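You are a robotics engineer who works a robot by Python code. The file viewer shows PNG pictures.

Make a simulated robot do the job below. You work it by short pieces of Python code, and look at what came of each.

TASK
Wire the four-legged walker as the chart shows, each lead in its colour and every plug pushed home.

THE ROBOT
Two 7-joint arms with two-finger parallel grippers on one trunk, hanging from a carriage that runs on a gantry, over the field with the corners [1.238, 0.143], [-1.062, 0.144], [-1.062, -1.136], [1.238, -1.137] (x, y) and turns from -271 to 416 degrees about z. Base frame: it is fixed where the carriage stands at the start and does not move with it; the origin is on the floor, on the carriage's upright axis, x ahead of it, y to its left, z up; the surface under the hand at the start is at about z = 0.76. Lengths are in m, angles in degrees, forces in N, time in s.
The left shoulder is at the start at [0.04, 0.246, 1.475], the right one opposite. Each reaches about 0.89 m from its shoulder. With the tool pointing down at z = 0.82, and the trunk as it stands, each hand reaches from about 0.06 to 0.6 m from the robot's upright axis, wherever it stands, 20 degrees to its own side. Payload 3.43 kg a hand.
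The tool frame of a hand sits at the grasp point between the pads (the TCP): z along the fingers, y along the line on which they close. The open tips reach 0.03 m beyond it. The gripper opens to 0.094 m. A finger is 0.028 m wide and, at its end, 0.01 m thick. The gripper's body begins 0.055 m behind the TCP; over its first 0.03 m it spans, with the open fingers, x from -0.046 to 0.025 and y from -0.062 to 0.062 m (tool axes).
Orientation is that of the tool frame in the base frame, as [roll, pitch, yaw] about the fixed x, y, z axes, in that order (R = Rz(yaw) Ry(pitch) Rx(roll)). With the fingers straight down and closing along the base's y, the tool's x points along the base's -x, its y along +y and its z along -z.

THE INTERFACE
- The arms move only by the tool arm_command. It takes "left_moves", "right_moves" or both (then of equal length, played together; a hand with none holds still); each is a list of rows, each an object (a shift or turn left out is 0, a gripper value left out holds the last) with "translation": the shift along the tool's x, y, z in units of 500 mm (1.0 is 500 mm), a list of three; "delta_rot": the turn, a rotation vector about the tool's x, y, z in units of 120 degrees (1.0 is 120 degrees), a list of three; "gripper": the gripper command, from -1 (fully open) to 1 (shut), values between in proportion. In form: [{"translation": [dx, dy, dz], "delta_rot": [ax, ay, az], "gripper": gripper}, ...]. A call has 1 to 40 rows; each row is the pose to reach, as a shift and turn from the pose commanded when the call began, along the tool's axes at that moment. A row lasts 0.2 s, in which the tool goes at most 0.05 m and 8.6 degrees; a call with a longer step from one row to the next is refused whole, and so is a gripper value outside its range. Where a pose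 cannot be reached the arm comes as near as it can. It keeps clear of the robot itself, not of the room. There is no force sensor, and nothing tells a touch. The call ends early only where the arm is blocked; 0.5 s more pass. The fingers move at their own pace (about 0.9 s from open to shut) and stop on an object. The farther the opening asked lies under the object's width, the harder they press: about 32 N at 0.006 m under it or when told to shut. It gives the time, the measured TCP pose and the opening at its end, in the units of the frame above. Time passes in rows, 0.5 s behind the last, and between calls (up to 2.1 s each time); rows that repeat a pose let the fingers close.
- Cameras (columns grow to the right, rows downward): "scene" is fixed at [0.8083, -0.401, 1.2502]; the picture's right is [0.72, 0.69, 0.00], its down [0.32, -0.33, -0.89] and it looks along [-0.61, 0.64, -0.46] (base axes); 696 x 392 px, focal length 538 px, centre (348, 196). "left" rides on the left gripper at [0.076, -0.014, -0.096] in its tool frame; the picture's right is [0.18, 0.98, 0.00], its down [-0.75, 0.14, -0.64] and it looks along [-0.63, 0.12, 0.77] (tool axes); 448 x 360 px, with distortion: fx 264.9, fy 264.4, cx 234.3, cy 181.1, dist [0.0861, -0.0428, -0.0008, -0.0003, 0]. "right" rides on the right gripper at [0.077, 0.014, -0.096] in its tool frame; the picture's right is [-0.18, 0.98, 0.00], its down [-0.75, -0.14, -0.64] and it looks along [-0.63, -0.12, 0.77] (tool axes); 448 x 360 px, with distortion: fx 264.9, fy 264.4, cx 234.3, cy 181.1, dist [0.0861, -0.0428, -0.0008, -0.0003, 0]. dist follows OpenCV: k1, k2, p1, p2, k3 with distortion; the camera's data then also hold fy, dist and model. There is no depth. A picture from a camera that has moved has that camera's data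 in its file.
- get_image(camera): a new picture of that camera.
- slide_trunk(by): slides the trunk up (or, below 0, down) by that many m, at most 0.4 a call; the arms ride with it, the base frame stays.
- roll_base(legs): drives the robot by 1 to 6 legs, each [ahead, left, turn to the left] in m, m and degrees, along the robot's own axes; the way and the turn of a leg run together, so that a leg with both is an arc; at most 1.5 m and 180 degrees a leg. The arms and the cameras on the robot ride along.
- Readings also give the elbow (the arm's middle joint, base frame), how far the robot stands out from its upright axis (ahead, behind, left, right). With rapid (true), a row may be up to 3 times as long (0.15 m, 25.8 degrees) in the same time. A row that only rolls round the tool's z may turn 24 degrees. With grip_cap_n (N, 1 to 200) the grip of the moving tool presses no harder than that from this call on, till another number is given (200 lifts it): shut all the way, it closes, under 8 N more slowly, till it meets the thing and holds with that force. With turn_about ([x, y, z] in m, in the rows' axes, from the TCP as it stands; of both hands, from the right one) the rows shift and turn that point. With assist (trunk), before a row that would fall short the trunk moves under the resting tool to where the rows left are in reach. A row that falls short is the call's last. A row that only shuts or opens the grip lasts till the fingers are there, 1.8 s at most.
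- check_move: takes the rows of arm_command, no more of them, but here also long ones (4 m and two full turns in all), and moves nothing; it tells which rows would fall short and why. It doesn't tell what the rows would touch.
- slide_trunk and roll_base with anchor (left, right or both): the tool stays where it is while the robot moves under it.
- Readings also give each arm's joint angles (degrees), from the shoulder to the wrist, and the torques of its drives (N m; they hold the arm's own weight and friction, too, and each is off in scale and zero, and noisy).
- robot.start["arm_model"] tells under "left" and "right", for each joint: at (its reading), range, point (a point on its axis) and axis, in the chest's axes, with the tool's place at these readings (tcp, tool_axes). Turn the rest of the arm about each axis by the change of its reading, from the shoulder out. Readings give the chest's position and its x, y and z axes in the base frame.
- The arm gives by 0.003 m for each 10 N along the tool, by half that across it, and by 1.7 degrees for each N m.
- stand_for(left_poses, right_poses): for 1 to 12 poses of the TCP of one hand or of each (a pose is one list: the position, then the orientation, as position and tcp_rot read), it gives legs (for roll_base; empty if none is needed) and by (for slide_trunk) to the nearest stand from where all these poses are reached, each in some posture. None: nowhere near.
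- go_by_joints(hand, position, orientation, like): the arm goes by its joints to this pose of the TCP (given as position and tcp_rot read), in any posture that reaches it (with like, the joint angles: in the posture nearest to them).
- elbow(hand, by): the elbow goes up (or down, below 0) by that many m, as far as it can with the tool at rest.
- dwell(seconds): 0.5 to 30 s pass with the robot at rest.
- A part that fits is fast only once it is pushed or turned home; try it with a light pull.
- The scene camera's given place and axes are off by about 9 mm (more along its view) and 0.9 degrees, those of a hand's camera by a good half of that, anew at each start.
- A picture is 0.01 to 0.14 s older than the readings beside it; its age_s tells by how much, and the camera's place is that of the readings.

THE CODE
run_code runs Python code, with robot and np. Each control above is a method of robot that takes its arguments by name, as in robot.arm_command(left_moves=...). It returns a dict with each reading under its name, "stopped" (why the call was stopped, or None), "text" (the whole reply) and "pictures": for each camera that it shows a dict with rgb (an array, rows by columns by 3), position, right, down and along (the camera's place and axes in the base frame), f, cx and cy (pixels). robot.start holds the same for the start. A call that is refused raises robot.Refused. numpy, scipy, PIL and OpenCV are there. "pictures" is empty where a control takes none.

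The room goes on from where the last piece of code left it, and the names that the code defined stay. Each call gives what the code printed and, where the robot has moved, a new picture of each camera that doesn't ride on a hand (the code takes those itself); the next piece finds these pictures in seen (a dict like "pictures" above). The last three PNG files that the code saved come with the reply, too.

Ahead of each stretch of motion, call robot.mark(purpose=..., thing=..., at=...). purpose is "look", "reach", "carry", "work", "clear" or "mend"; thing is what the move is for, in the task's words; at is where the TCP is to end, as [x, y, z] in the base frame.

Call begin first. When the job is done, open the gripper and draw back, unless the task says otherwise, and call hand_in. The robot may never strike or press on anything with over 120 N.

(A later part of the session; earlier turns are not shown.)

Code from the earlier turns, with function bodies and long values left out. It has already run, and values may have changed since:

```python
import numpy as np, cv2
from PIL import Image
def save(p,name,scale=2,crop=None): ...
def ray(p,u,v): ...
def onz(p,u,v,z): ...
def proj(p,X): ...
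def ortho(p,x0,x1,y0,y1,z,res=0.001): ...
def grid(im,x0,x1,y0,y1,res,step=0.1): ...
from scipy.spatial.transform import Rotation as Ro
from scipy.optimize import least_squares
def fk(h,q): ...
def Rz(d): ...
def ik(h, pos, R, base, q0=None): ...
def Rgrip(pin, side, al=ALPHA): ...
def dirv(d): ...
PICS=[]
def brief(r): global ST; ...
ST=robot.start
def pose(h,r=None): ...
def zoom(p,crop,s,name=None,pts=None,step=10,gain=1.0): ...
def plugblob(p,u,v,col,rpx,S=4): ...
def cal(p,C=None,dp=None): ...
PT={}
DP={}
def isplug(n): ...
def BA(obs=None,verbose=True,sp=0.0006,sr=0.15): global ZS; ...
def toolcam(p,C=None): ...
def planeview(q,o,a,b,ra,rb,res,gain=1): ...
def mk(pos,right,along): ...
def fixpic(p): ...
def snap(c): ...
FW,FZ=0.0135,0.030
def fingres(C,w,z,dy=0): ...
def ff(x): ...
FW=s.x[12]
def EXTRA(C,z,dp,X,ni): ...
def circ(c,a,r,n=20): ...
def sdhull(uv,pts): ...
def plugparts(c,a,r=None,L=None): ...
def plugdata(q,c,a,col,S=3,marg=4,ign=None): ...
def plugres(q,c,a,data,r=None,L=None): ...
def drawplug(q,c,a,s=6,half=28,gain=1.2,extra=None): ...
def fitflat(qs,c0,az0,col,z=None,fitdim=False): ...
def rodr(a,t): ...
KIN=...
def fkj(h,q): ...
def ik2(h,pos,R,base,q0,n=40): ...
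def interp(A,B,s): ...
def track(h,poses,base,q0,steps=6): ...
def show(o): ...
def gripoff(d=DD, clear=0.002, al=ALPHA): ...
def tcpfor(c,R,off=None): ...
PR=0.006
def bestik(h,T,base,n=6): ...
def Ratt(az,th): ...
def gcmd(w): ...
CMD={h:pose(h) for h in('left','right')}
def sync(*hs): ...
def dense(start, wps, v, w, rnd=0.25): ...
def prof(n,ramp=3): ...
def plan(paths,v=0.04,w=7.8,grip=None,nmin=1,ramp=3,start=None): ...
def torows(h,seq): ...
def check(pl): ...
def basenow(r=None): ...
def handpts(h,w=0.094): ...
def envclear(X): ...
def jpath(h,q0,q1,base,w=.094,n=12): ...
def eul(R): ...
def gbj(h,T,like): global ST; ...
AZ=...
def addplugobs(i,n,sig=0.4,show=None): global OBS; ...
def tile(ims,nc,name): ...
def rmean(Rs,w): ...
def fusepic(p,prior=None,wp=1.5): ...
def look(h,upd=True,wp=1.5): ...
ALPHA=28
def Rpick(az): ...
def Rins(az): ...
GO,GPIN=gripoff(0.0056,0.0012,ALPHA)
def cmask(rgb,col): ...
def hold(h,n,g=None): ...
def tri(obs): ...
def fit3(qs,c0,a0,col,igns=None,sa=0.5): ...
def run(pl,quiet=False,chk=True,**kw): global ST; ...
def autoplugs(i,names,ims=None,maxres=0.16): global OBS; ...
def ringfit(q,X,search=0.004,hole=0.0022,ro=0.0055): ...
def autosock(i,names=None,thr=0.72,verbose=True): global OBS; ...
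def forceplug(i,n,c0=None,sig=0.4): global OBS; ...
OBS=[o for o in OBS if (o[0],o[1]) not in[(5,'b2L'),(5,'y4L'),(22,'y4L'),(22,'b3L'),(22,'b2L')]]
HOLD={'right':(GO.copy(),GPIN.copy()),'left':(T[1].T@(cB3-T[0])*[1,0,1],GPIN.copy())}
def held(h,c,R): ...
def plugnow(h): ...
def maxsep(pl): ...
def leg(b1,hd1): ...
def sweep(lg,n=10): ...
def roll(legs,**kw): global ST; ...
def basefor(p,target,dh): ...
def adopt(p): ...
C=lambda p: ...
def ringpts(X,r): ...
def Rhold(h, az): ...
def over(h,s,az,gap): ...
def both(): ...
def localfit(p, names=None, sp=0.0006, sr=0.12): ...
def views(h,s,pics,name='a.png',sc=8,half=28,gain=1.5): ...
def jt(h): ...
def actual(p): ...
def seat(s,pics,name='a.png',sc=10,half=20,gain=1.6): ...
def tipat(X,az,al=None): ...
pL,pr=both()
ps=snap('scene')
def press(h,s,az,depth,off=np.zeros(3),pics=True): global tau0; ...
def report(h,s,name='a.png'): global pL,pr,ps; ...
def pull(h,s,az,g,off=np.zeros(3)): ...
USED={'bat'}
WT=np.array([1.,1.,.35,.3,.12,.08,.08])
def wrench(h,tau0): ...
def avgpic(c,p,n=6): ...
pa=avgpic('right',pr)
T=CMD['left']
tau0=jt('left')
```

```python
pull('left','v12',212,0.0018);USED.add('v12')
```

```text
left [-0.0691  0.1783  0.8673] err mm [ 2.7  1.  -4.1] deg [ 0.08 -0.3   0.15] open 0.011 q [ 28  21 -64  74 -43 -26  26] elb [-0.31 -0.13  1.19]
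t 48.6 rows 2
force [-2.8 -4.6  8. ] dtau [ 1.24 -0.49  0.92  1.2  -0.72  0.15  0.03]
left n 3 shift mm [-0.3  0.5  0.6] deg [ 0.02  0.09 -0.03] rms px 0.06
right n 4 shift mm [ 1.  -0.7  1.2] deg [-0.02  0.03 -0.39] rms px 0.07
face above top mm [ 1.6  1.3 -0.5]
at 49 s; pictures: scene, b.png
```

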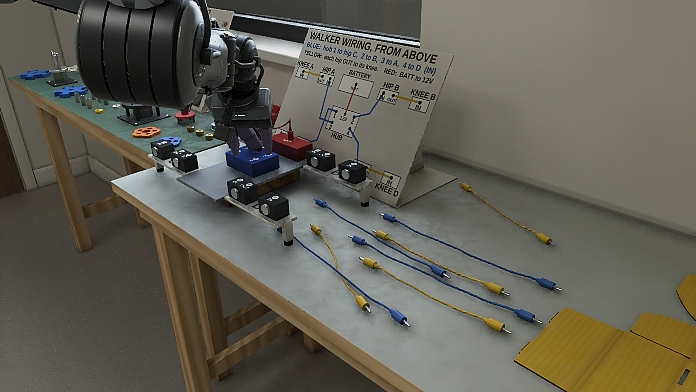

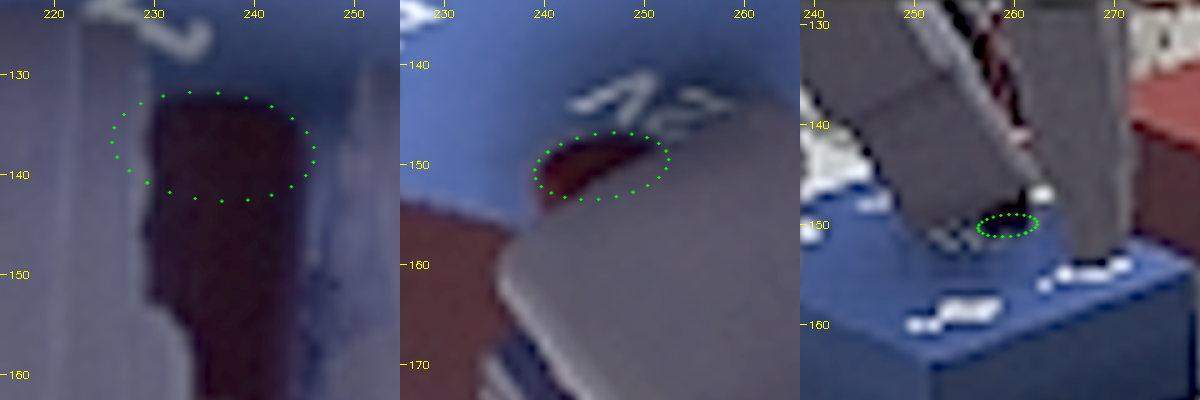

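```python
GO,_=gripoff(0.0054,0.0022,ALPHA);GOB,_=gripoff(0.0085,0.003,ALPHA);print(GO,GOB)
SEEDP=[30,35,-80,60,10,-75,-50];SEEDI=[25,35,-65,85,-30,-40,45]
for n in('b1R','b3R','b2R','b4R'):
    print(n,np.round(PT[n],3),AZ[n])
    for base in[(.08,-.21,1.474,109),(.08,-.2,1.474,90),(.08,-.2,1.42,90),(.15,-.2,1.42,90),(.15,-.15,1.42,75),(.05,-.2,1.42,70),(.15,-.2,1.42,60)]:
        T=tcpfor(PT[n],Rpick(AZ[n]));q,e,m,pts=ik2('right',*T,base,SEEDP,60);q2,e2,m2,_=ik2('right',T[0]+[0,0,.05],T[1],base,q,30)
        print('   ',base,np.round(q).astype(int),'err %.3f m %d'%(e,m),'hover %.3f %d'%(e2,m2),np.round(pts[3],2))
```

```text
[-0.00607657  0.          0.03280549] [-0.00296386  0.          0.03205649]
b1R [0.54  0.255 0.765] 3
    (0.08, -0.21, 1.474, 109) [ 16  26 -55  33   9 -76 -42] err 0.000 m 30 hover 0.000 27 [0.39 0.05 1.18]
    (0.08, -0.2, 1.474, 90) [ 31  15 -75  26   0 -75 -38] err 0.024 m 23 hover 0.000 32 [0.38 0.02 1.19]
    (0.08, -0.2, 1.42, 90) [ 29  21 -72  39  12 -83 -52] err 0.000 m 31 hover 0.000 21 [0.42 0.01 1.14]
    (0.15, -0.2, 1.42, 90) [ 30  14 -75  38  12 -89 -50] err 0.000 m 26 hover 0.000 15 [0.45 0.02 1.13]
    (0.15, -0.15, 1.42, 75) [ 34   3 -87  32   7 -86 -47] err 0.000 m 26 hover 0.000 17 [0.44 0.01 1.14]
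    (0.05, -0.2, 1.42, 70) [ 41   3 -87  23   0 -74 -48] err 0.035 m 20 hover 0.000 19 [ 0.36 -0.03  1.16]
    (0.15, -0.2, 1.42, 60) [ 39 -22 -94   2   0 -71 -48] err 0.059 m 0 hover 0.026 0 [ 0.34 -0.05  1.18]
b3R [0.554 0.168 0.765] 3
    (0.08, -0.21, 1.474, 109) [  2  34 -55  52  22 -83 -47] err 0.000 m 32 hover 0.000 23 [ 0.45 -0.01  1.18]
    (0.08, -0.2, 1.474, 90) [ 21  21 -74  38  19 -79 -51] err 0.000 m 35 hover 0.000 24 [ 0.42 -0.04  1.17]
    (0.08, -0.2, 1.42, 90) [ 21  34 -76  61  15 -91 -47] err 0.000 m 23 hover 0.000 16 [ 0.49 -0.04  1.14]
    (0.15, -0.2, 1.42, 90) [ 23  28 -78  62  10 -98 -41] err 0.000 m 17 hover 0.000 9 [ 0.53 -0.03  1.13]
    (0.15, -0.15, 1.42, 75) [ 30  19 -92  59   7 -97 -40] err 0.000 m 18 hover 0.000 10 [ 0.52 -0.04  1.13]
    (0.05, -0.2, 1.42, 70) [ 34  12 -87  36  17 -78 -59] err 0.000 m 34 hover 0.000 26 [ 0.4  -0.08  1.14]
    (0.15, -0.2, 1.42, 60) [ 35 -15 -98   9   0 -73 -43] err 0.002 m 7 hover 0.975 0 [ 0.37 -0.07  1.16]
b2R [0.405 0.172 0.765] -8
    (0.08, -0.21, 1.474, 109) [ 13  17 -55  41  25 -96 -47] err 0.000 m 19 hover 0.000 7 [0.34 0.02 1.15]
    (0.08, -0.2, 1.474, 90) [ 29  -4 -69  10   0 -83 -29] err 0.004 m 7 hover 0.000 20 [0.27 0.01 1.19]
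    (0.08, -0.2, 1.42, 90) [  24   14  -71   49   11 -104  -40] err 0.000 m 11 hover 0.000 1 [ 0.38 -0.01  1.12]
    (0.15, -0.2, 1.42, 90) [  26    4  -73   40   10 -105  -38] err 0.000 m 9 hover 0.008 0 [ 0.39 -0.    1.12]
    (0.15, -0.15, 1.42, 75) [  27   -6  -83   35    1 -103  -31] err 0.000 m 12 hover 0.000 0 [ 0.38 -0.01  1.13]
    (0.05, -0.2, 1.42, 70) [ 35 -18 -83   2   0 -80 -38] err 0.007 m 0 hover 0.000 17 [ 0.23 -0.03  1.17]
    (0.15, -0.2, 1.42, 60) [ 32 -16 -92  19   0 -95 -38] err 0.102 m 7 hover 0.016 1 [ 0.36 -0.08  1.15]
b4R [0.429 0.048 0.765] -5
    (0.08, -0.21, 1.474, 109) [  -2   28  -62   64   20 -102  -31] err 0.000 m 13 hover 0.000 5 [ 0.42 -0.04  1.16]
    (0.08, -0.2, 1.474, 90) [  13   20  -79   56   16 -101  -33] err 0.000 m 14 hover 0.000 5 [ 0.41 -0.08  1.16]
    (0.08, -0.2, 1.42, 90) [  12   28  -74   74    2 -110  -23] err 0.000 m 4 hover 0.016 0 [ 0.46 -0.09  1.12]
    (0.15, -0.2, 1.42, 90) [  13   20  -75   70    0 -114  -20] err 0.000 m 0 hover 0.047 0 [ 0.48 -0.08  1.1 ]
    (0.15, -0.15, 1.42, 75) [  18   14  -87   67   -6 -114  -17] err 0.000 m 1 hover 0.044 0 [ 0.48 -0.09  1.1 ]
    (0.05, -0.2, 1.42, 70) [  26   18  -89   63   -2 -104  -29] err 0.000 m 11 hover 0.000 3 [ 0.41 -0.13  1.12]
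    (0.15, -0.2, 1.42, 60) [  27   -3  -96   47   -8 -104  -25] err 0.000 m 10 hover 0.000 0 [ 0.42 -0.13  1.12]
at 49 s; pictures: none, as the robot has not moved
```

```python
base=basenow()
for A in([.16,.22,1.10],[.20,.20,1.09],[.12,.26,1.11],[.25,.2,1.06]):
    for az,th in((-30,-15),(-60,-15),(-45,-5),(0,-10)):
        T=tcpfor(A,Ratt(az,th),GO);out=[]
        for sd in(SEEDI,[30,70,-70,110,-20,-30,80]):
            q,e,m,pts=ik2('right',*T,base,sd,60);out.append('%s e%.3f m%d'%(np.round(q).astype(int),e,m))
        B=np.array(A)+dirv(az+180)*.037-[0,0,.23];q,e,m,pts=ik2('left',*tcpfor(B,Rins(240),GOB),base,SEEDI,60)
        print(A,az,th,out[0],'|',out[1],'| L',np.round(q).astype(int),'e%.3f m%d'%(e,m))
```

```text
[0.16, 0.22, 1.1] -30 -15 [ 78  63 -95 131 -67 -21 112] e0.000 m12 | [ 78  63 -95 131 -67 -21 112] e0.000 m12 | L [ 28  -3 -74  65 -19 -48  46] e0.000 m20
[0.16, 0.22, 1.1] -60 -15 [  85   56 -103  134  -72  -28  153] e0.000 m10 | [  85   56 -103  134  -72  -28  153] e0.000 m10 | L [ 30  -6 -74  59 -20 -46  47] e0.000 m16
[0.16, 0.22, 1.1] -45 -5 [  92   52 -109  127  -72  -13  137] e0.000 m11 | [  92   52 -109  127  -72  -13  137] e0.000 m11 | L [ 29  -5 -74  62 -20 -47  47] e0.000 m18
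[0.16, 0.22, 1.1] 0 -10 [  86   59 -102  126  -69  -10   83] e0.000 m15 | [  86   59 -102  126  -69  -10   83] e0.000 m15 | L [ 26   0 -74  70 -18 -50  45] e0.000 m22
[0.2, 0.2, 1.09] -30 -15 [ 66  72 -86 135 -67 -23 105] e0.000 m8 | [ 67  72 -86 135 -66 -23 106] e0.000 m8 | L [ 26  -7 -77  61 -14 -48  44] e0.000 m15
[0.2, 0.2, 1.09] -60 -15 [ 77  65 -99 138 -72 -32 147] e0.000 m5 | [ 77  65 -99 138 -72 -32 147] e0.000 m5 | L [ 27 -11 -77  55 -14 -47  44] e0.000 m12
[0.2, 0.2, 1.09] -45 -5 [  87   60 -106  132  -73  -17  134] e0.000 m10 | [  87   60 -106  132  -73  -17  134] e0.000 m10 | L [ 26  -9 -77  58 -14 -47  44] e0.000 m14
[0.2, 0.2, 1.09] 0 -10 [ 79  68 -97 130 -69 -12  78] e0.000 m14 | [ 79  68 -97 130 -69 -12  78] e0.000 m14 | L [ 23  -4 -77  66 -12 -50  43] e0.000 m18
[0.12, 0.26, 1.11] -30 -15 [ 84  55 -98 123 -67 -16 113] e0.000 m17 | [ 84  55 -98 123 -67 -16 113] e0.000 m17 | L [ 33  -2 -71  61 -26 -44  49] e0.000 m21
[0.12, 0.26, 1.11] -60 -15 [  88   49 -103  125  -72  -23  153] e0.000 m12 | [  88   49 -103  125  -72  -23  153] e0.000 m12 | L [ 34  -5 -71  56 -26 -42  49] e0.000 m17
[0.12, 0.26, 1.11] -45 -5 [  95   45 -109  117  -71   -8  136] e0.000 m12 | [  95   45 -109  117  -71   -8  136] e0.000 m12 | L [ 34  -4 -71  59 -26 -43  49] e0.000 m19
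[0.12, 0.26, 1.11] 0 -10 [  90   51 -104  116  -68   -5   83] e0.000 m16 | [  90   51 -104  116  -68   -5   83] e0.000 m16 | L [ 31   1 -70  67 -26 -46  48] e0.000 m24
[0.25, 0.2, 1.06] -30 -15 [ 35  80 -60 133 -61 -24  90] e0.000 m11 | [ 42  81 -68 133 -59 -23  91] e0.000 m11 | L [ 25 -19 -79  42  -7 -41  40] e0.000 m3
[0.25, 0.2, 1.06] -60 -15 [ 46  76 -72 136 -66 -35 129] e0.000 m7 | [ 49  76 -76 136 -65 -35 129] e0.000 m7 | L [ 26 -23 -77  32  -7 -37  38] e0.034 m0
[0.25, 0.2, 1.06] -45 -5 [ 72  71 -96 131 -72 -22 121] e0.000 m12 | [ 72  71 -96 131 -72 -22 121] e0.000 m12 | L [ 25 -22 -78  37  -7 -39  39] e0.000 m1
[0.25, 0.2, 1.06] 0 -10 [ 60  76 -83 128 -67 -15  65] e0.000 m16 | [ 61  76 -84 128 -67 -15  66] e0.000 m16 | L [ 23 -15 -80  49  -6 -44  40] e0.000 m7
at 49 s; pictures: none, as the robot has not moved
```

```python
def ik3(h,T,base,qp,n=60,wp=0.08):
    pos,R=T;B=Rz(base[3]);p=B.T@(np.array(pos)-np.array(base[:3]));Rl=B.T@R;rg=KIN[h][5].copy();rg[1,0]=-8;mid=rg.mean(1);half=(rg[:,1]-rg[:,0])/2;q=np.array(qp,float);qp=q.copy()
    for k in range(n):
        t,Rr,pts,J=fkj(h,q);e=np.r_[p-t,Ro.from_matrix(Rl@Rr.T).as_rotvec()*.3];J[3:]*=.3
        Ji=J.T@np.linalg.inv(J@J.T+1e-4*np.eye(6));g=-((q-mid)/half)**9*0.5+wp*np.radians(qp-q)*[1,2,2,0,1,1,.3]
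        dq=Ji@e+(np.eye(7)-Ji@J)@g*(k<n-4);m=np.abs(dq).max();q=np.clip(q+np.degrees(dq*min(1,.3/max(m,1e-9))),rg[:,0],rg[:,1])
    t,Rr,pts,J=fkj(h,q);err=np.linalg.norm(np.r_[p-t,Ro.from_matrix(Rl@Rr.T).as_rotvec()*.3])
    return q,err,np.min(np.minimum(q-rg[:,0],rg[:,1]-q)),pts@B.T+np.array(base[:3])
QP=[25,25,-75,50,15,-80,-50];QI=[15,30,-58,95,-25,-50,35]
fm=lambda s:'%s%s m%d'%(np.round(s[0]).astype(int),' ERR%.3f'%s[1] if s[1]>.001 else '',s[2])
for base in[(.2,-.19,1.474,90),(.2,-.17,1.474,80),(.24,-.17,1.474,85),(.2,-.2,1.45,85)]:
    print(base)
    for n in('b1R','b3R'):
        T=tcpfor(PT[n],Rpick(AZ[n]),GO);print('  ',n,fm(ik3('right',T,base,QP)),fm(ik3('right',(T[0]+[0,0,.05],T[1]),base,QP)))
    for B in([.29,.2,.82],[.3,.25,.82]):
        for az,th in((-45,-20),(-60,-24)):
            A=np.array(B)+dirv(az)*.03+[0,0,.23];print('  ',B,az,'R',fm(ik3('right',tcpfor(A,Ratt(az,th),GO),base,QI)),'L',fm(ik3('left',tcpfor(B,Rins(215),GOB),base,QI)))
```

```text
(0.2, -0.19, 1.474, 90)
   b1R [ 31   2 -77  19   0 -82 -35] ERR0.022 m9 [ 30   9 -77  36  12 -92 -48] m17
   b3R [ 22  12 -80  39  15 -90 -42] m20 [  23   23  -81   60   13 -101  -41] m13
   [0.29, 0.2, 0.82] -45 R [ 50  47 -75 127 -72 -39 110] m11 L [ 18  11 -65  73 -19 -41  31] m18
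   [0.29, 0.2, 0.82] -60 R [ 48  44 -76 130 -73 -50 128] m10 L [ 18  11 -65  73 -19 -41  31] m18
   [0.3, 0.25, 0.82] -45 R [ 51  46 -71 118 -71 -34 102] m12 L [ 25   6 -64  62 -23 -37  32] m13
   [0.3, 0.25, 0.82] -60 R [ 47  45 -70 122 -71 -46 118] m12 L [ 25   6 -64  62 -23 -37  32] m13
(0.2, -0.17, 1.474, 80)
   b1R [ 32  -1 -85  19   0 -82 -37] ERR0.064 m7 [ 34  -2 -83  24   4 -86 -42] m5
   b3R [ 26   4 -88  31   9 -87 -39] m11 [  28   16  -89   56   10 -100  -41] m15
   [0.29, 0.2, 0.82] -45 R [ 56  37 -81 122 -73 -37 107] m11 L [ 13  19 -63  83 -13 -44  34] m27
   [0.29, 0.2, 0.82] -60 R [ 53  35 -81 126 -74 -49 124] m10 L [ 13  19 -63  83 -13 -44  34] m27
   [0.3, 0.25, 0.82] -45 R [ 56  36 -77 114 -72 -33 100] m11 L [ 18  16 -61  75 -19 -41  37] m23
   [0.3, 0.25, 0.82] -60 R [ 51  35 -75 118 -72 -45 115] m12 L [ 18  16 -61  75 -19 -41  37] m23
(0.24, -0.17, 1.474, 85)
   b1R [ 31  -1 -82  19   0 -85 -35] ERR0.059 m6 [ 32   1 -81  30   6 -92 -42] m8
   b3R [ 24   4 -85  34  10 -91 -37] m12 [  25   15  -86   57    9 -104  -38] m11
   [0.29, 0.2, 0.82] -45 R [ 58  35 -85 124 -74 -40 117] m10 L [ 12  21 -62  84 -17 -42  32] m28
   [0.29, 0.2, 0.82] -60 R [-13  10 -35 129   5 -89  -4] m14 L [ 12  21 -62  84 -17 -42  32] m28
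   [0.3, 0.25, 0.82] -45 R [ 57  35 -79 116 -73 -36 108] m11 L [ 18  17 -61  76 -22 -39  34] m24
   [0.3, 0.25, 0.82] -60 R [ -9   2 -29 123  12 -90 -18] m10 L [ 18  17 -61  76 -22 -39  34] m24
(0.2, -0.2, 1.45, 85)
   b1R [ 34   0 -80  19   0 -83 -38] ERR0.029 m7 [ 34   6 -80  36  10 -93 -49] m14
   b3R [ 26  11 -84  42  14 -93 -44] m19 [  28   21  -84   62   10 -103  -42] m11
   [0.29, 0.2, 0.82] -45 R [ 61  41 -81 124 -73 -33 112] m10 L [ 18  16 -62  81 -22 -45  36] m23
   [0.29, 0.2, 0.82] -60 R [ 60  39 -83 127 -75 -44 131] m9 L [ 18  16 -62  81 -22 -45  36] m23
   [0.3, 0.25, 0.82] -45 R [ 60  40 -77 115 -73 -29 104] m11 L [ 24  11 -61  71 -26 -41  37] m19
   [0.3, 0.25, 0.82] -60 R [ 57  39 -76 119 -73 -40 121] m10 L [ 24  11 -61  71 -26 -41  37] m19
at 49 s; pictures: none, as the robot has not moved
```

```python
def unhand(h,s,az,g=0.0,w=0.021):
    T=over(h,s,az,g);return T,[T+(None,),T+(gcmd(w),)]
Tn,rel=unhand('left','v12',212,-0.0005)
WAIT=(np.array([-.143,.063,1.0]),Rins(232))
def backoff(T,az,d=.045): return (T[0]-T[1][:,2]*d+dirv(az)*.008,T[1])
cP=PT['b1R'].copy();aP=2.0
hov=tcpfor(cP+[-.005,0,.035],Rpick(aP),GO)
WR=[(np.array([.12,.12,.97]),Ratt(-40,-18)),(np.array([.38,.2,.92]),Ratt(-15,25)),hov]
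WL=[backoff(Tn,212),WAIT]
pl=plan({'left':WL,'right':WR},start={'left':Tn,'right':CMD['right']},grip={'right':gcmd(.028),'left':lambda f:gcmd(.021 if f<.4 else .036)});print(len(pl['right']))
pl2={h:list(s) for h,s in pl.items()};pl2['right']+=[tcpfor(cP,Rpick(aP),GO)+(None,)];pl2['left']+=[pl2['left'][-1]]
check(pl2);show(track('right',WR,basenow(),ST['right_joint angles']))
```

```text
18
every row is in reach
    [-26  11  -9 121 -39 -73  22] err 0.000 marg 22 end 22 elb [ 0.39 -0.18  1.16]
    [ -15   16    9  100  -28 -100  -34] err 0.000 marg 15 end 15 elb [ 0.41 -0.11  1.15]
    [ 16  35 -54  48 -21 -85 -16] err 0.000 marg 17 end 30 elb [0.43 0.06 1.2 ]
at 49 s; pictures: scene
```

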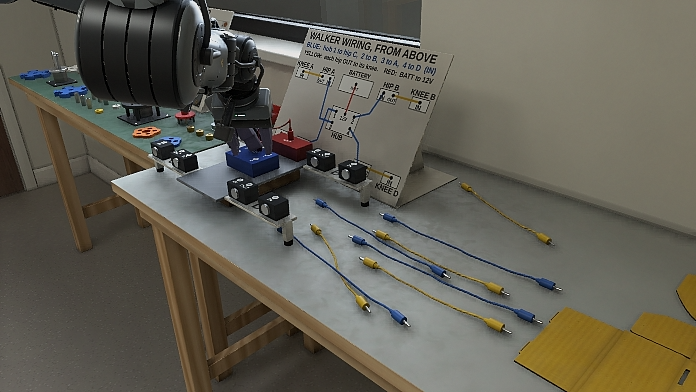

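```python
def clear(pl):
    out={}
    for h,s in pl.items():
        res={}
        for p,R,g in s:
            e=envclear(handpts(h,.03)@R.T+p)
            for k in e:res[k]=min(res.get(k,9),round(float(e[k]),3))
        out[h]={k:v for k,v in res.items() if v<.1}
    return out
print(clear(pl))
robot.mark(purpose='clear',thing='red plug in 12V',at=WAIT[0].tolist())
run({'left':rel},quiet=True)
robot.mark(purpose='reach',thing='blue lead for hub 2 to hip B, first plug',at=tcpfor(cP,Rpick(aP),GO)[0].tolist())
run(pl)
PIN=0.012;PL=0.0185
def lookpick(h,n,others=()):
    global OBS
    p=look(h,wp=0.7);ims=[]
    autoplugs(p['id'],others,None)
    ob=[o for o in OBS if o[0]==p['id']]
    q=cal(p);c,a,dm=fitflat([q],PT[n],AZ[n],n[0],fitdim=True);print(n,np.round(c,4),'moved mm',np.round((c-PT[n])*1000,1),'az %.1f'%a,np.round(dm,4))
    Image.fromarray(np.hstack([cv2.resize(p['rgb'],(672,540),interpolation=cv2.INTER_CUBIC),drawplug(q,c,dirv(a),9,30,gain=1.4)])).save('a.png')
    return p,c,a
p,c,a=lookpick('right','b1R')
```

```text
{'left': {'table': 0.083, 'walker': 0.007}, 'right': {'table': 0.039, 'walker': 0.041}}
left [-0.1407  0.0641  1.    ] err mm [2.3 1.1 0. ] deg [0.05 0.07 0.05] open 0.0361 q [ 14  49 -53 120 -47 -41  58] elb [-0.42 -0.26  1.25]
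right [0.507  0.2527 0.8227] err mm [-2.3 -1.   2. ] deg [ 0.05 -0.1   0.09] open 0.0276 q [ 14  36 -53  50 -15 -86 -22] elb [0.44 0.05 1.2 ]
t 53.5 rows 18
b1R [0.5423 0.254  0.7651] moved mm [ 1.9 -0.7  0.2] az 1.2 [0.0056 0.0188]
at 53 s; pictures: scene, a.png
```

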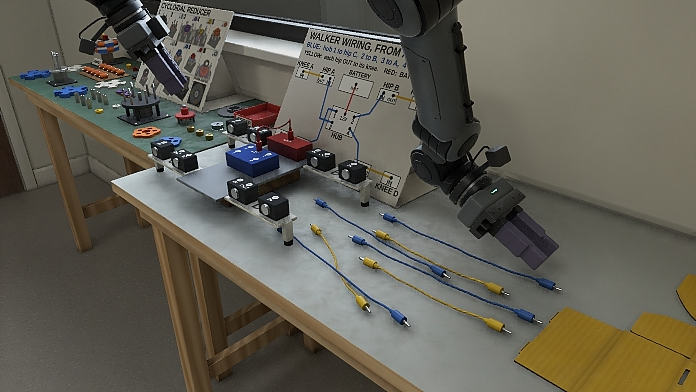

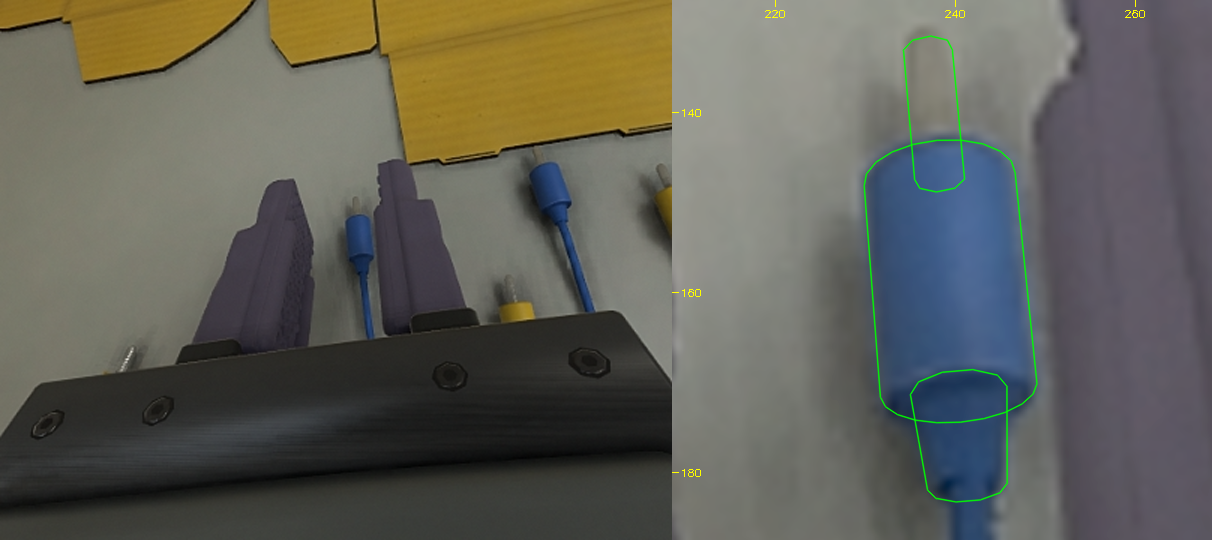

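```python
PL=0.019
def grab(h,c,a):
    T=tcpfor(c,Rpick(a),GO);pl=plan({h:[(T[0]+[0,0,.012],T[1]),T]},v=0.012,ramp=2);pl[h]+=[T+(None,),T+(1.0,)]
    run(pl);HOLD[h]=(GO.copy(),GPIN.copy())
    p=look(h,upd=False);t,R=p['poses'][h];Image.fromarray(drawplug(cal(p),t+R@GO,R@GPIN,9,30,gain=1.6)).save('a.png');return p
p=grab('right',c,a)
def liftpath(c,Aend,azend=-40,thend=-18):
    c=np.array(c);A=np.array(Aend)
    return [tcpfor(c+[-.005,0,.045],Ratt(a,58),GO),tcpfor(c+(A-c)*[.45,.45,.55],Ratt((a+azend)/2,25),GO),tcpfor(A,Ratt(azend,thend),GO)]
WR=liftpath(c,[.38,.2,1.035]);pl=plan({'right':WR});print(len(pl['right']));check(pl);show(track('right',WR,basenow(),ST['right_joint angles']))
```

```text
right [0.5155 0.2532 0.7869] err mm [-0.7 -0.2  1. ] deg [ 0.01 -0.3   0.02] open 0.0109 q [ 19  28 -58  31 -10 -76 -24] elb [0.38 0.07 1.19]
t 55.8 rows 8
16
every row is in reach
    [ 13  39 -47  55 -27 -85 -14] err 0.000 marg 30 end 30 elb [0.45 0.05 1.21]
    [ -11   15   24   96  -34 -100  -41] err 0.000 marg 14 end 14 elb [ 0.4  -0.09  1.15]
    [  -8  -11   40  127   39 -113 -108] err 0.000 marg 2 end 2 elb [ 0.26 -0.13  1.14]
at 56 s; pictures: scene, a.png
```

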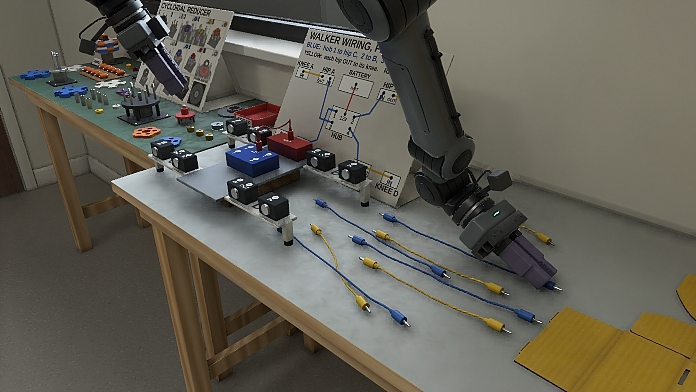

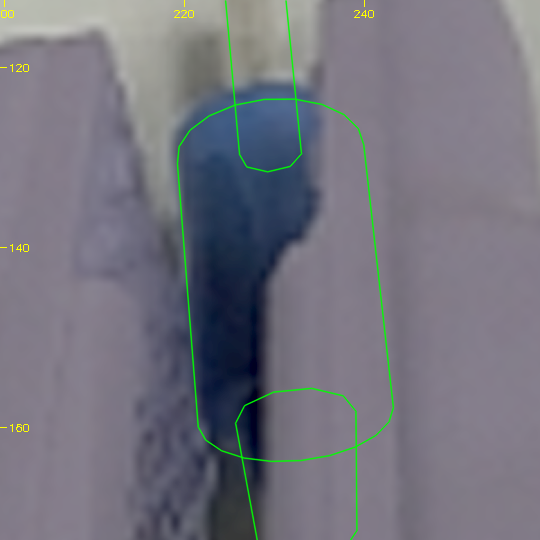

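```python
for azend,th,A in((-70,-22,[.38,.2,1.035]),(-60,-24,[.38,.24,1.035]),(-50,-24,[.36,.26,1.035])):
    WR=liftpath(c,A,azend,th);pl=plan({'right':WR});check(pl);o=track('right',WR,basenow(),ST['right_joint angles']);show(o)
    print(fm(ik3('right',WR[-1],basenow(),QI)),fm(ik3('right',WR[-1],(.33,-.2,1.474,90),QI)),fm(ik3('right',WR[-1],(.33,-.2,1.474,90),o[-1][0],wp=0.01)))
```

```text
every row is in reach
    [ 13  39 -47  55 -27 -85 -14] err 0.000 marg 30 end 30 elb [0.45 0.05 1.21]
    [  -7   14   26   93  -26 -105  -36] err 0.000 marg 10 end 10 elb [ 0.39 -0.08  1.15]
    [ -14  -13   32  132   60 -101  -94] err 0.000 marg 5 end 9 elb [ 0.26 -0.16  1.14]
[ 14 102 -68 133 -16 -30 102] m10 [ -4  11 -35 121   0 -90  17] m18 [  1  15 -46 120  32 -91  -4] m22
every row is in reach
    [ 13  39 -47  55 -27 -85 -14] err 0.000 marg 30 end 30 elb [0.45 0.05 1.21]
    [  -6   15   24   90  -30 -103  -37] err 0.000 marg 11 end 11 elb [ 0.39 -0.06  1.15]
    [  -3  -14   41  125   49 -104 -101] err 0.000 marg 4 end 8 elb [ 0.24 -0.11  1.14]
[ 16 101 -66 127 -17 -20  92] m17 [ -6  -1 -23 116   1 -87  -9] m7 [ -2   1 -34 115  42 -88 -38] m9
every row is in reach
    [ 13  39 -47  55 -27 -85 -14] err 0.000 marg 30 end 30 elb [0.45 0.05 1.21]
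    [  -5   16   22   90  -31 -102  -38] err 0.000 marg 12 end 12 elb [ 0.4  -0.06  1.15]
    [   1  -14   41  122   41 -106 -103] err 0.000 marg 5 end 8 elb [ 0.23 -0.09  1.14]
[ 18  97 -62 123 -24 -15  85] m20 [ 47  30 -68 106 -70 -44 103] m14 [  0  -7 -28 109  44 -89 -56] m1
at 56 s; pictures: scene
```

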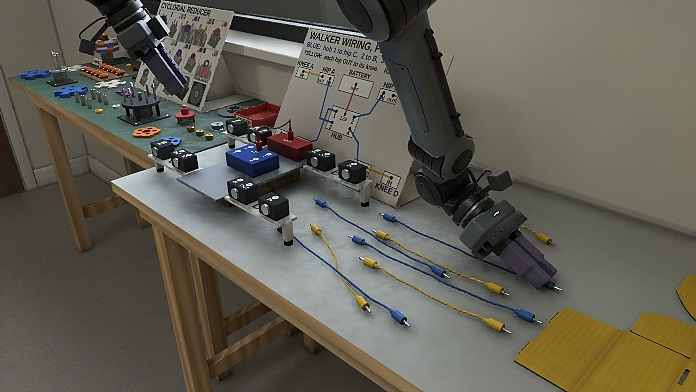

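```python
def liftpath(c,a,Aend,azend,thend,lean=0):
    c=np.array(c);A=np.array(Aend);R0=Ratt(a,60);R1=Ratt(azend,thend);Rm=interp((c,R0),(c,R1),.5)[1]
    Rm=Ro.from_rotvec(dirv(a)*np.radians(lean)).as_matrix()@Rm
    return [tcpfor(c+[-.005,0,.04],R0,GO),tcpfor(c+(A-c)*[.4,.4,.5],Rm,GO),tcpfor(A,R1,GO)]
for lean in(0,20,35):
  for azend,th,A in((-70,-26,[.38,.22,1.035]),(-85,-26,[.38,.22,1.035])):
    WR=liftpath(c,a,A,azend,th,lean);print(lean,azend,np.round(WR[1][1][:,2],2));pl=plan({'right':WR});check(pl);o=track('right',WR,basenow(),ST['right_joint angles']);show(o[1:])
    print(fm(ik3('right',WR[-1],(.33,-.2,1.474,90),o[-1][0],wp=0.01)))
```

```text
0 -70 [ 0.38  0.03 -0.93]
every row is in reach
    [-17  20  22  97 -42 -86 -10] err 0.000 marg 27 end 28 elb [ 0.44 -0.11  1.17]
    [ 35 -23  99 134 -32 -98 -66] err 0.141 marg 0 end 0 elb [0.14 0.05 1.21]
[ 30  -8 147 144 -84  66 -76] ERR1.065 m0
0 -85 [ 0.41  0.02 -0.91]
every row is in reach
    [-17  22  19  98 -37 -88  -3] err 0.000 marg 26 end 27 elb [ 0.45 -0.11  1.17]
    [ -3 -23  49 134  24 -87 -67] err 0.084 marg 0 end 0 elb [ 0.19 -0.12  1.15]
[  7  19 -46 118  -4 -90  49] m25
20 -70 [ 0.37  0.35 -0.86]
every row is in reach
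    [-30  59 -11 106 -23 -62  34] err 0.000 marg 30 end 35 elb [ 0.59 -0.06  1.3 ]
    [-43  38  33 129 -64 -39  76] err 0.000 marg 14 end 14 elb [ 0.56 -0.17  1.27]
[ 52  31 -80 115 -75 -55 139] m9
20 -85 [ 0.41  0.33 -0.85]
every row is in reach
    [-30  54  -8 106 -21 -66  35] err 0.000 marg 29 end 35 elb [ 0.58 -0.07  1.28]
    [-41  37  29 132 -64 -50  91] err 0.000 marg 12 end 12 elb [ 0.55 -0.16  1.26]
[  4  13 -34 117 -43 -91  74] m20
35 -70 [ 0.36  0.56 -0.75]
every row is in reach
    [-11  72 -57 106  24 -60  29] err 0.000 marg 31 end 38 elb [0.6  0.   1.34]
    [  0 103 -58 132  -6 -29  99] err 0.000 marg 12 end 12 elb [0.61 0.03 1.52]
[ 59  31 -87 116 -71 -52 142] m12
35 -85 [ 0.4   0.54 -0.74]
every row is in reach
    [-12  70 -55 106  24 -63  35] err 0.000 marg 31 end 38 elb [ 0.59 -0.    1.33]
    [ -2  99 -53 134 -14 -41 117] err 0.000 marg 10 end 10 elb [0.61 0.04 1.51]
[ 66  22 -96 113 -81 -52 172] ERR0.007 m0
at 56 s; pictures: scene
```

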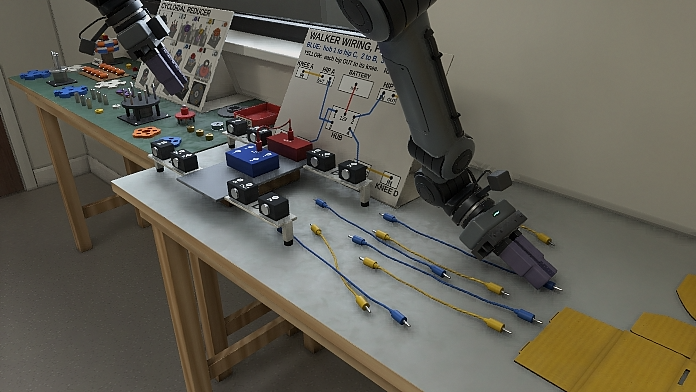

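```python
WR=liftpath(c,a,[.41,.28,1.035],-70,-26,20);pl=plan({'right':WR});print(clear(pl))
robot.mark(purpose='carry',thing='blue lead for hub 2 to hip B',at=WR[-1][0].tolist())
run(pl)
pr=look('right');ps=snap('scene');save(pr,'right.png',1.5)
```

```text
{'right': {'table': 0.011}}
right [0.4186 0.2632 1.0623] err mm [1.8 1.8 0.5] deg [-0.25  0.1  -0.11] open 0.0109 q [-35  44  32 118 -67 -34  76] elb [ 0.57 -0.11  1.27]
t 60.4 rows 19
at 61 s; pictures: scene, right.png
```

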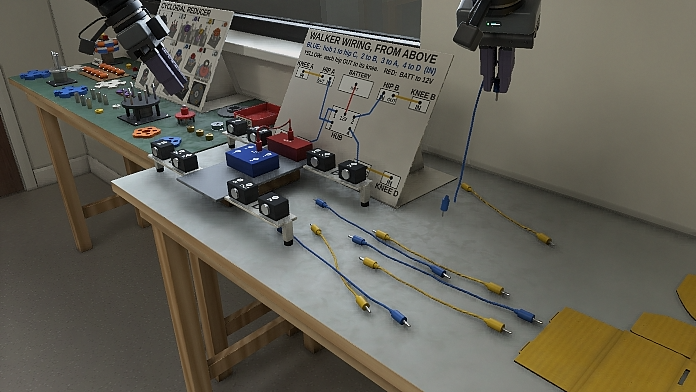

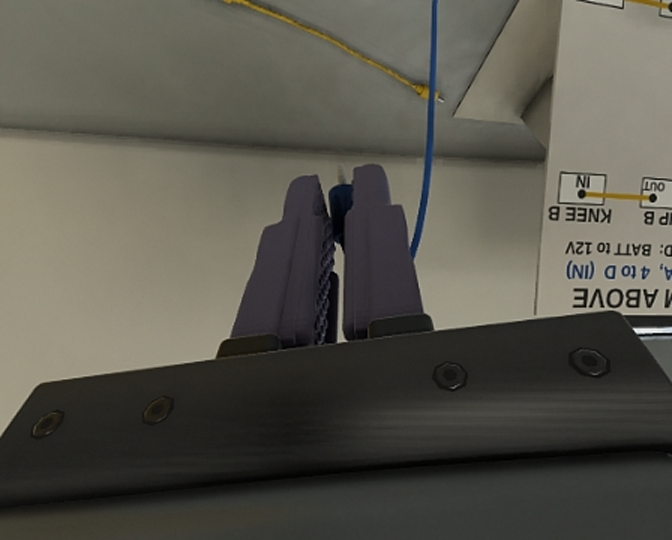

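```python
ims=[zoom(ps,(420,60,540,240),3,step=20)]
for k in range(3):
    ps=snap('scene');ims.append(zoom(ps,(420,60,540,240),3,step=20))
tile(ims,4,'a.png')
show([ (ik2('right',*CMD['right'],(.078+(.37-.078)*s,-.21+.07*s,1.474,109-19*s),ST['right_joint angles'],20)[0],0,0,0,np.zeros((7,3))) for s in(.3,.6,1)])
```

```text
[-13  64  -8 125 -56 -41  97] err 0.000 marg 0 end 0 elb [0. 0. 0.]
    [ 22  53 -44 123 -67 -52 113] err 0.000 marg 0 end 0 elb [0. 0. 0.]
    [ 48  28 -75 114 -79 -57 138] err 0.000 marg 0 end 0 elb [0. 0. 0.]
at 63 s; pictures: a.png
```

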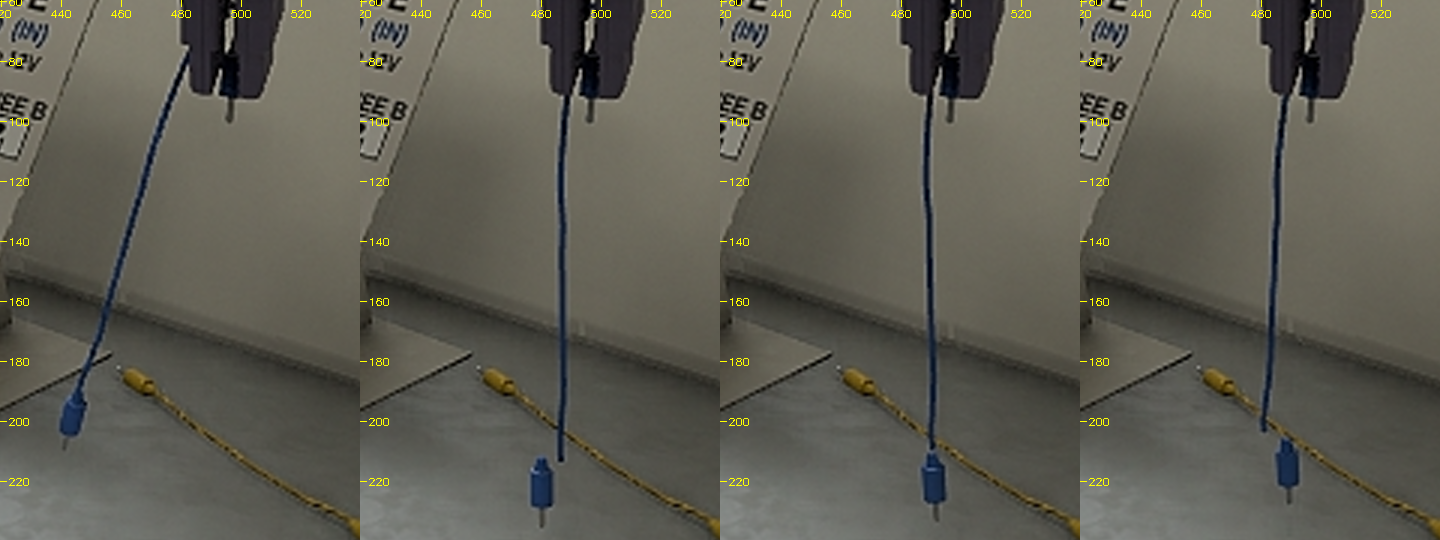

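```python
robot.mark(purpose='reach',thing='blue lead, second plug',at=[.385,.29,.83])
keep=CMD['right']
roll([leg((.33,-.14),90)],anchor='right');brief(ST)
ims=[]
for k in range(4):
    ps=snap('scene');ims.append(zoom(ps,(420,60,540,240),3,step=20))
tile(ims,4,'a.png');pL=look('left',wp=0);save(pL,'left.png',1.5)
```

```text
base [ 0.3285 -0.1399  1.4738 90.3667] None t 69.2
left [0.2095, 0.1902, 1.0005] [179.9, 28.1, -146.7] 0.0361 q [14.4, 48.9, -53.1, 120.5, -46.8, -41.3, 57.8] elb [-0.1584, -0.0268, 1.2432]
right [0.415, 0.2634, 1.0611] [180.0, 26.0, -69.8] 0.0109 q [29.7, 30.1, -52.1, 116.3, -84.1, -62.8, 123.6] elb [0.7227, 0.0689, 1.2174]
base [0.3285, -0.1379, 90.4] [0.3285, -0.1399, 1.4738] t 69.2 stopped None
at 70 s; pictures: scene, a.png, left.png
```

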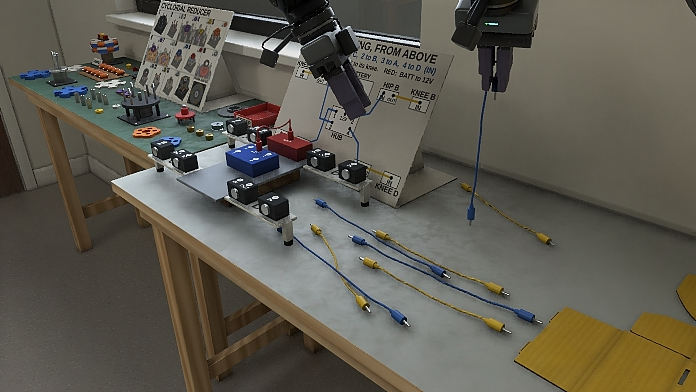

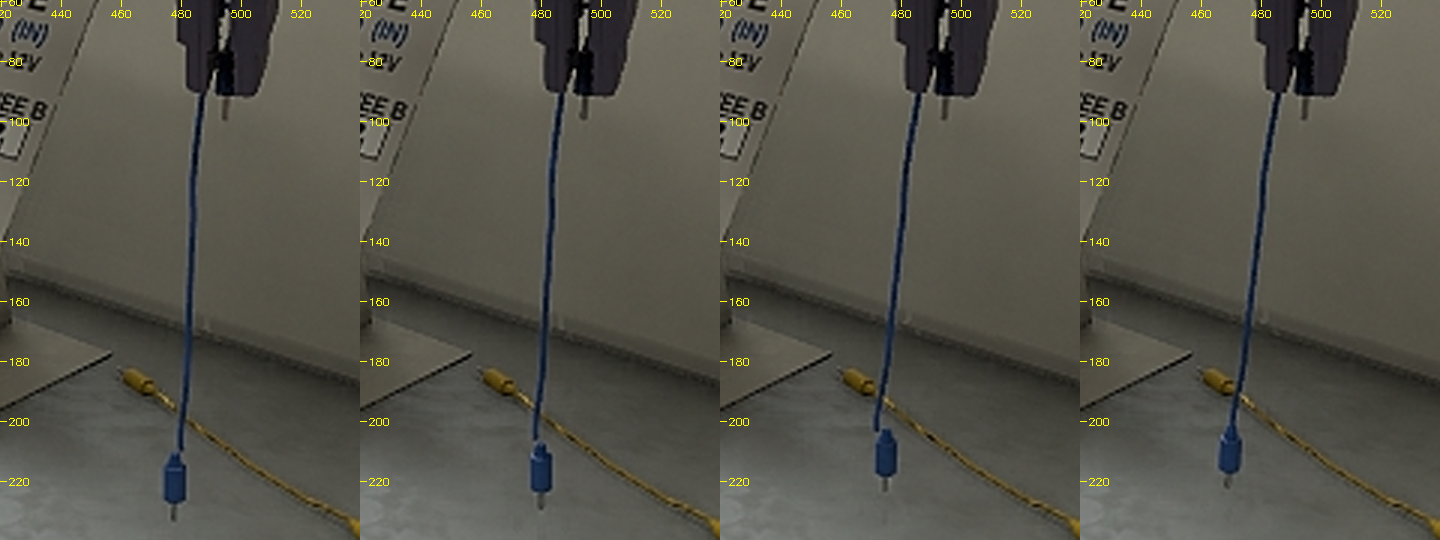

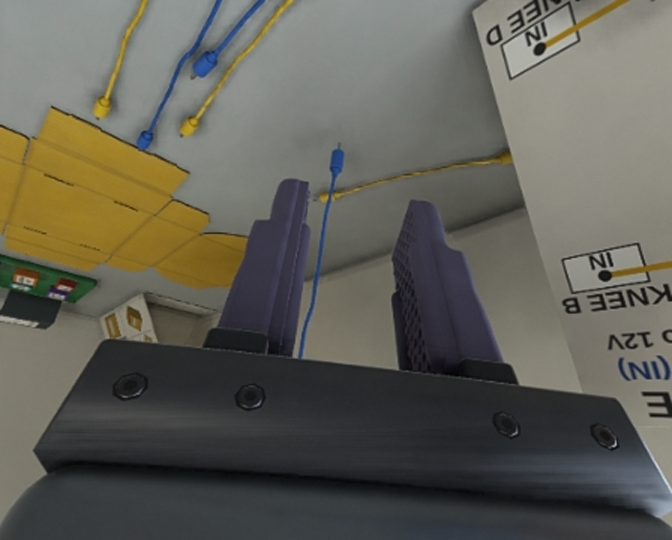

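```python
def findB(p,guess,col,rad=22):
    q=cal(p);u,v=proj(q,guess)[0];dep=(np.array(guess)-q['position'])@q['along'];rpx=PR*q['f']/dep
    S=3;W=int(rad+3*rpx);x0=int(u)-W;y0=int(v)-W
    im=cv2.warpAffine(p['rgb'],np.array([[S,0,-x0*S],[0,S,-y0*S]],float),(2*W*S,2*W*S),flags=cv2.INTER_CUBIC)
    m=cv2.morphologyEx(cmask(im,col).astype(np.uint8),cv2.MORPH_CLOSE,np.ones((5,5),np.uint8));k=int(rpx*S*0.6)*2+1
    o=cv2.morphologyEx(m,cv2.MORPH_OPEN,cv2.getStructuringElement(cv2.MORPH_ELLIPSE,(k,k)));n,lab,st,ce=cv2.connectedComponentsWithStats(o)
    if n<2:return None
    i=1+np.argmin(np.linalg.norm(ce[1:]-[(u-x0)*S,(v-y0)*S],axis=1));return ce[i]/S+[x0,y0]
def watchB(guess,col,cams=('left','scene'),n=5):
    out={c:[] for c in cams};last={}
    for k in range(n):
        for c in cams:
            p=snap(c) if c=='scene' else look(c,upd=False);last[c]=p;f=findB(p,guess,col)
            if f is not None:out[c].append(f)
    for c in cams:print(c,np.round(np.mean(out[c],0),1),'sd',np.round(np.std(out[c],0),1),len(out[c]))
    X=tri([(cal(last[c]),*np.mean(out[c],0)) for c in cams]);print('B',np.round(X,4));return X,last
cB,last=watchB([.395,.30,.81],'b',n=6)
print('A',plugnow('right'))
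azL=213;pre=tcpfor(cB+dirv(azL)*0.04,Rins(azL),GOB)
pl=plan({'left':[(pre[0]+dirv(azL)*.04+[0,0,.03],pre[1]),pre]});print(clear(pl));check(pl)
```

```text
left [220.7 107.1] sd [0. 0.] 6
scene [471.2 214.5] sd [0. 0.] 6
B [0.3803 0.2964 0.8043]
A [0.4081484  0.28202211 1.03427841]
{'left': {'table': 0.043, 'walker': 0.079, 'chart': 0.077}}
every row is in reach
at 71 s; pictures: scene
```

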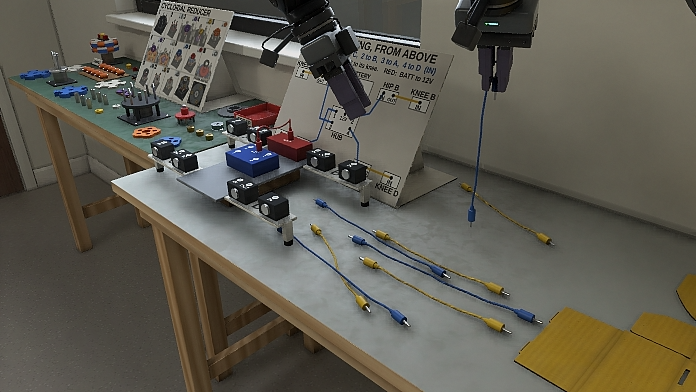

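```python
cB=np.array([.384,.294,.804]);pre=tcpfor(cB+dirv(azL)*0.042,Rins(azL),GOB)
run(plan({'left':[(pre[0]+dirv(azL)*.04+[0,0,.03],pre[1]),pre]},v=0.035))
def swing(guess,col,n=6,cam='left'):
    out=[];p0=look(cam)
    for k in range(n):
        p=dict(p0);p['rgb']=robot.get_image(camera=cam)['pictures'][cam]['rgb'];f=findB(p,guess,col)
        if f is not None:out.append(f)
    print(np.round(out,1).tolist())
swing(cB,'b',8)
```

```text
left [0.3332 0.26   0.8292] err mm [-0.8 -1.5 -1.7] deg [ 0.   0.  -0.3] open 0.0361 q [ 20  18 -64  72 -25 -33  31] elb [0.01 0.03 1.17]
t 73.5 rows 10
[[229.0, 177.9], [229.0, 177.9], [229.0, 177.9], [229.0, 177.9], [229.0, 177.9], [229.0, 177.9], [229.0, 177.8], [229.0, 177.9]]
at 73 s; pictures: scene
```

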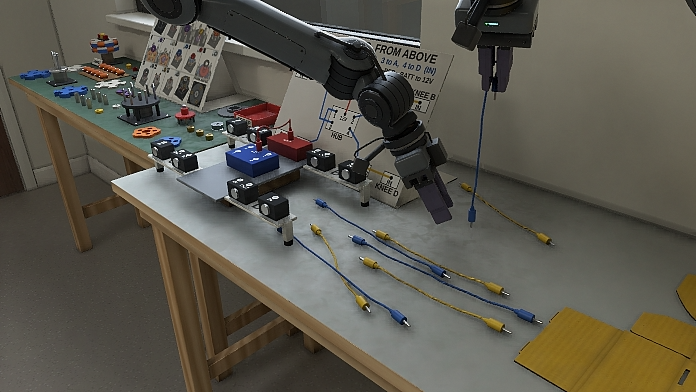

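```python
def fitB(guess,col,cams=('left','scene'),ref=()):
    ps_=[snap(c) if c=='scene' else look(c,upd=(c=='left')) for c in cams]
    p=ps_[0]
    if ref:
        autoplugs(p['id'],ref);ob=[o for o in OBS if o[0]==p['id']]
        if len(ob)>=2:
            X=np.array([PT[o[1]] for o in ob]);uv=np.array([o[2:4] for o in ob])
            s=least_squares(lambda d:np.r_[((proj(cal(p,None,d),X)-uv)/0.6).ravel(),d[:3]/.0009,d[3:]/np.radians(.15)],np.zeros(6),x_scale=.001,loss='soft_l1');DP[p['id']]=s.x;print('shift',np.round(s.x[:3]*1000,1));adopt(p)
    c0=tri([(C(q),*findB(q,guess,col)) for q in ps_]);qs=[C(q) for q in ps_]
    c,a=fit3(qs,c0,[0,0,-1],col,sa=0.05);print('B',np.round(c,4),np.round(a,3))
    tile([drawplug(q,c,a,8,26,gain=1.4) for q in qs],len(qs),'a.png');return c,a
REST=['y1L','y1R','y2L','y2R','b2R','b3R','b3L','y3R','y3L','y4R','b4R']
cB,aB=fitB([.38,.296,.804],'b',ref=REST)
```

```text
y2R 91 res 0.12 [ 0.7 -0.1] -0.1 True
b2R 91 res 0.12 [-0.5  1.4] -6.1 True
shift [-0.4 -0.  -0.2]
B [0.3814 0.2955 0.8021] [ 0.052  0.039 -0.998]
at 73 s; pictures: a.png
```

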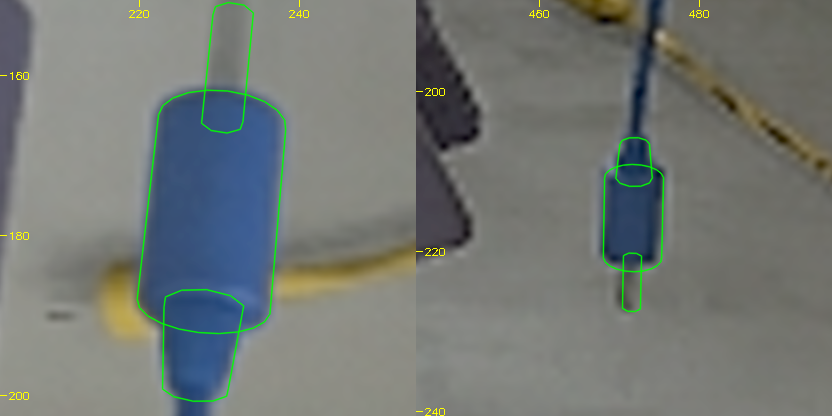

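```python
def grabB(h,c,a,az,w=0.026):
    T=tcpfor(c,Rgrip(a,dirv(az),ALPHA),GOB)
    pl=plan({h:[T]},v=0.016,grip={h:gcmd(w)},ramp=2);pl[h]+=[T+(None,),T+(1.0,)];run(pl)
    HOLD[h]=(GOB.copy(),GPIN.copy())
    p=look(h);ps=snap('scene');t,R=CMD[h]
    fin=[np.array([[FW,s*.0155,-.01],[FW,s*.0155,FZ],[-FW,s*.0155,FZ],[-FW,s*.0155,-.01]])@R.T+t for s in(-1,1)]
    tile([drawplug(cal(p),t+R@GOB,R@GPIN,8,28,gain=1.6),drawplug(cal(ps),t+R@GOB,R@GPIN,8,28,gain=1.6,extra=fin)],2,'a.png');return p
aB=aB*[.7,.7,1];aB/=np.linalg.norm(aB)
robot.mark(purpose='reach',thing='blue lead, second plug',at=tcpfor(cB,Rins(azL),GOB)[0].tolist())
p=grabB('left',cB,aB,azL)
```

```text
left [0.3666 0.2873 0.8284] err mm [1.  2.1 0.2] deg [ 0.22  0.14 -0.05] open 0.011 q [ 23  12 -64  64 -22 -30  29] elb [0.04 0.04 1.17]
t 75.4 rows 7
at 75 s; pictures: scene, a.png
```

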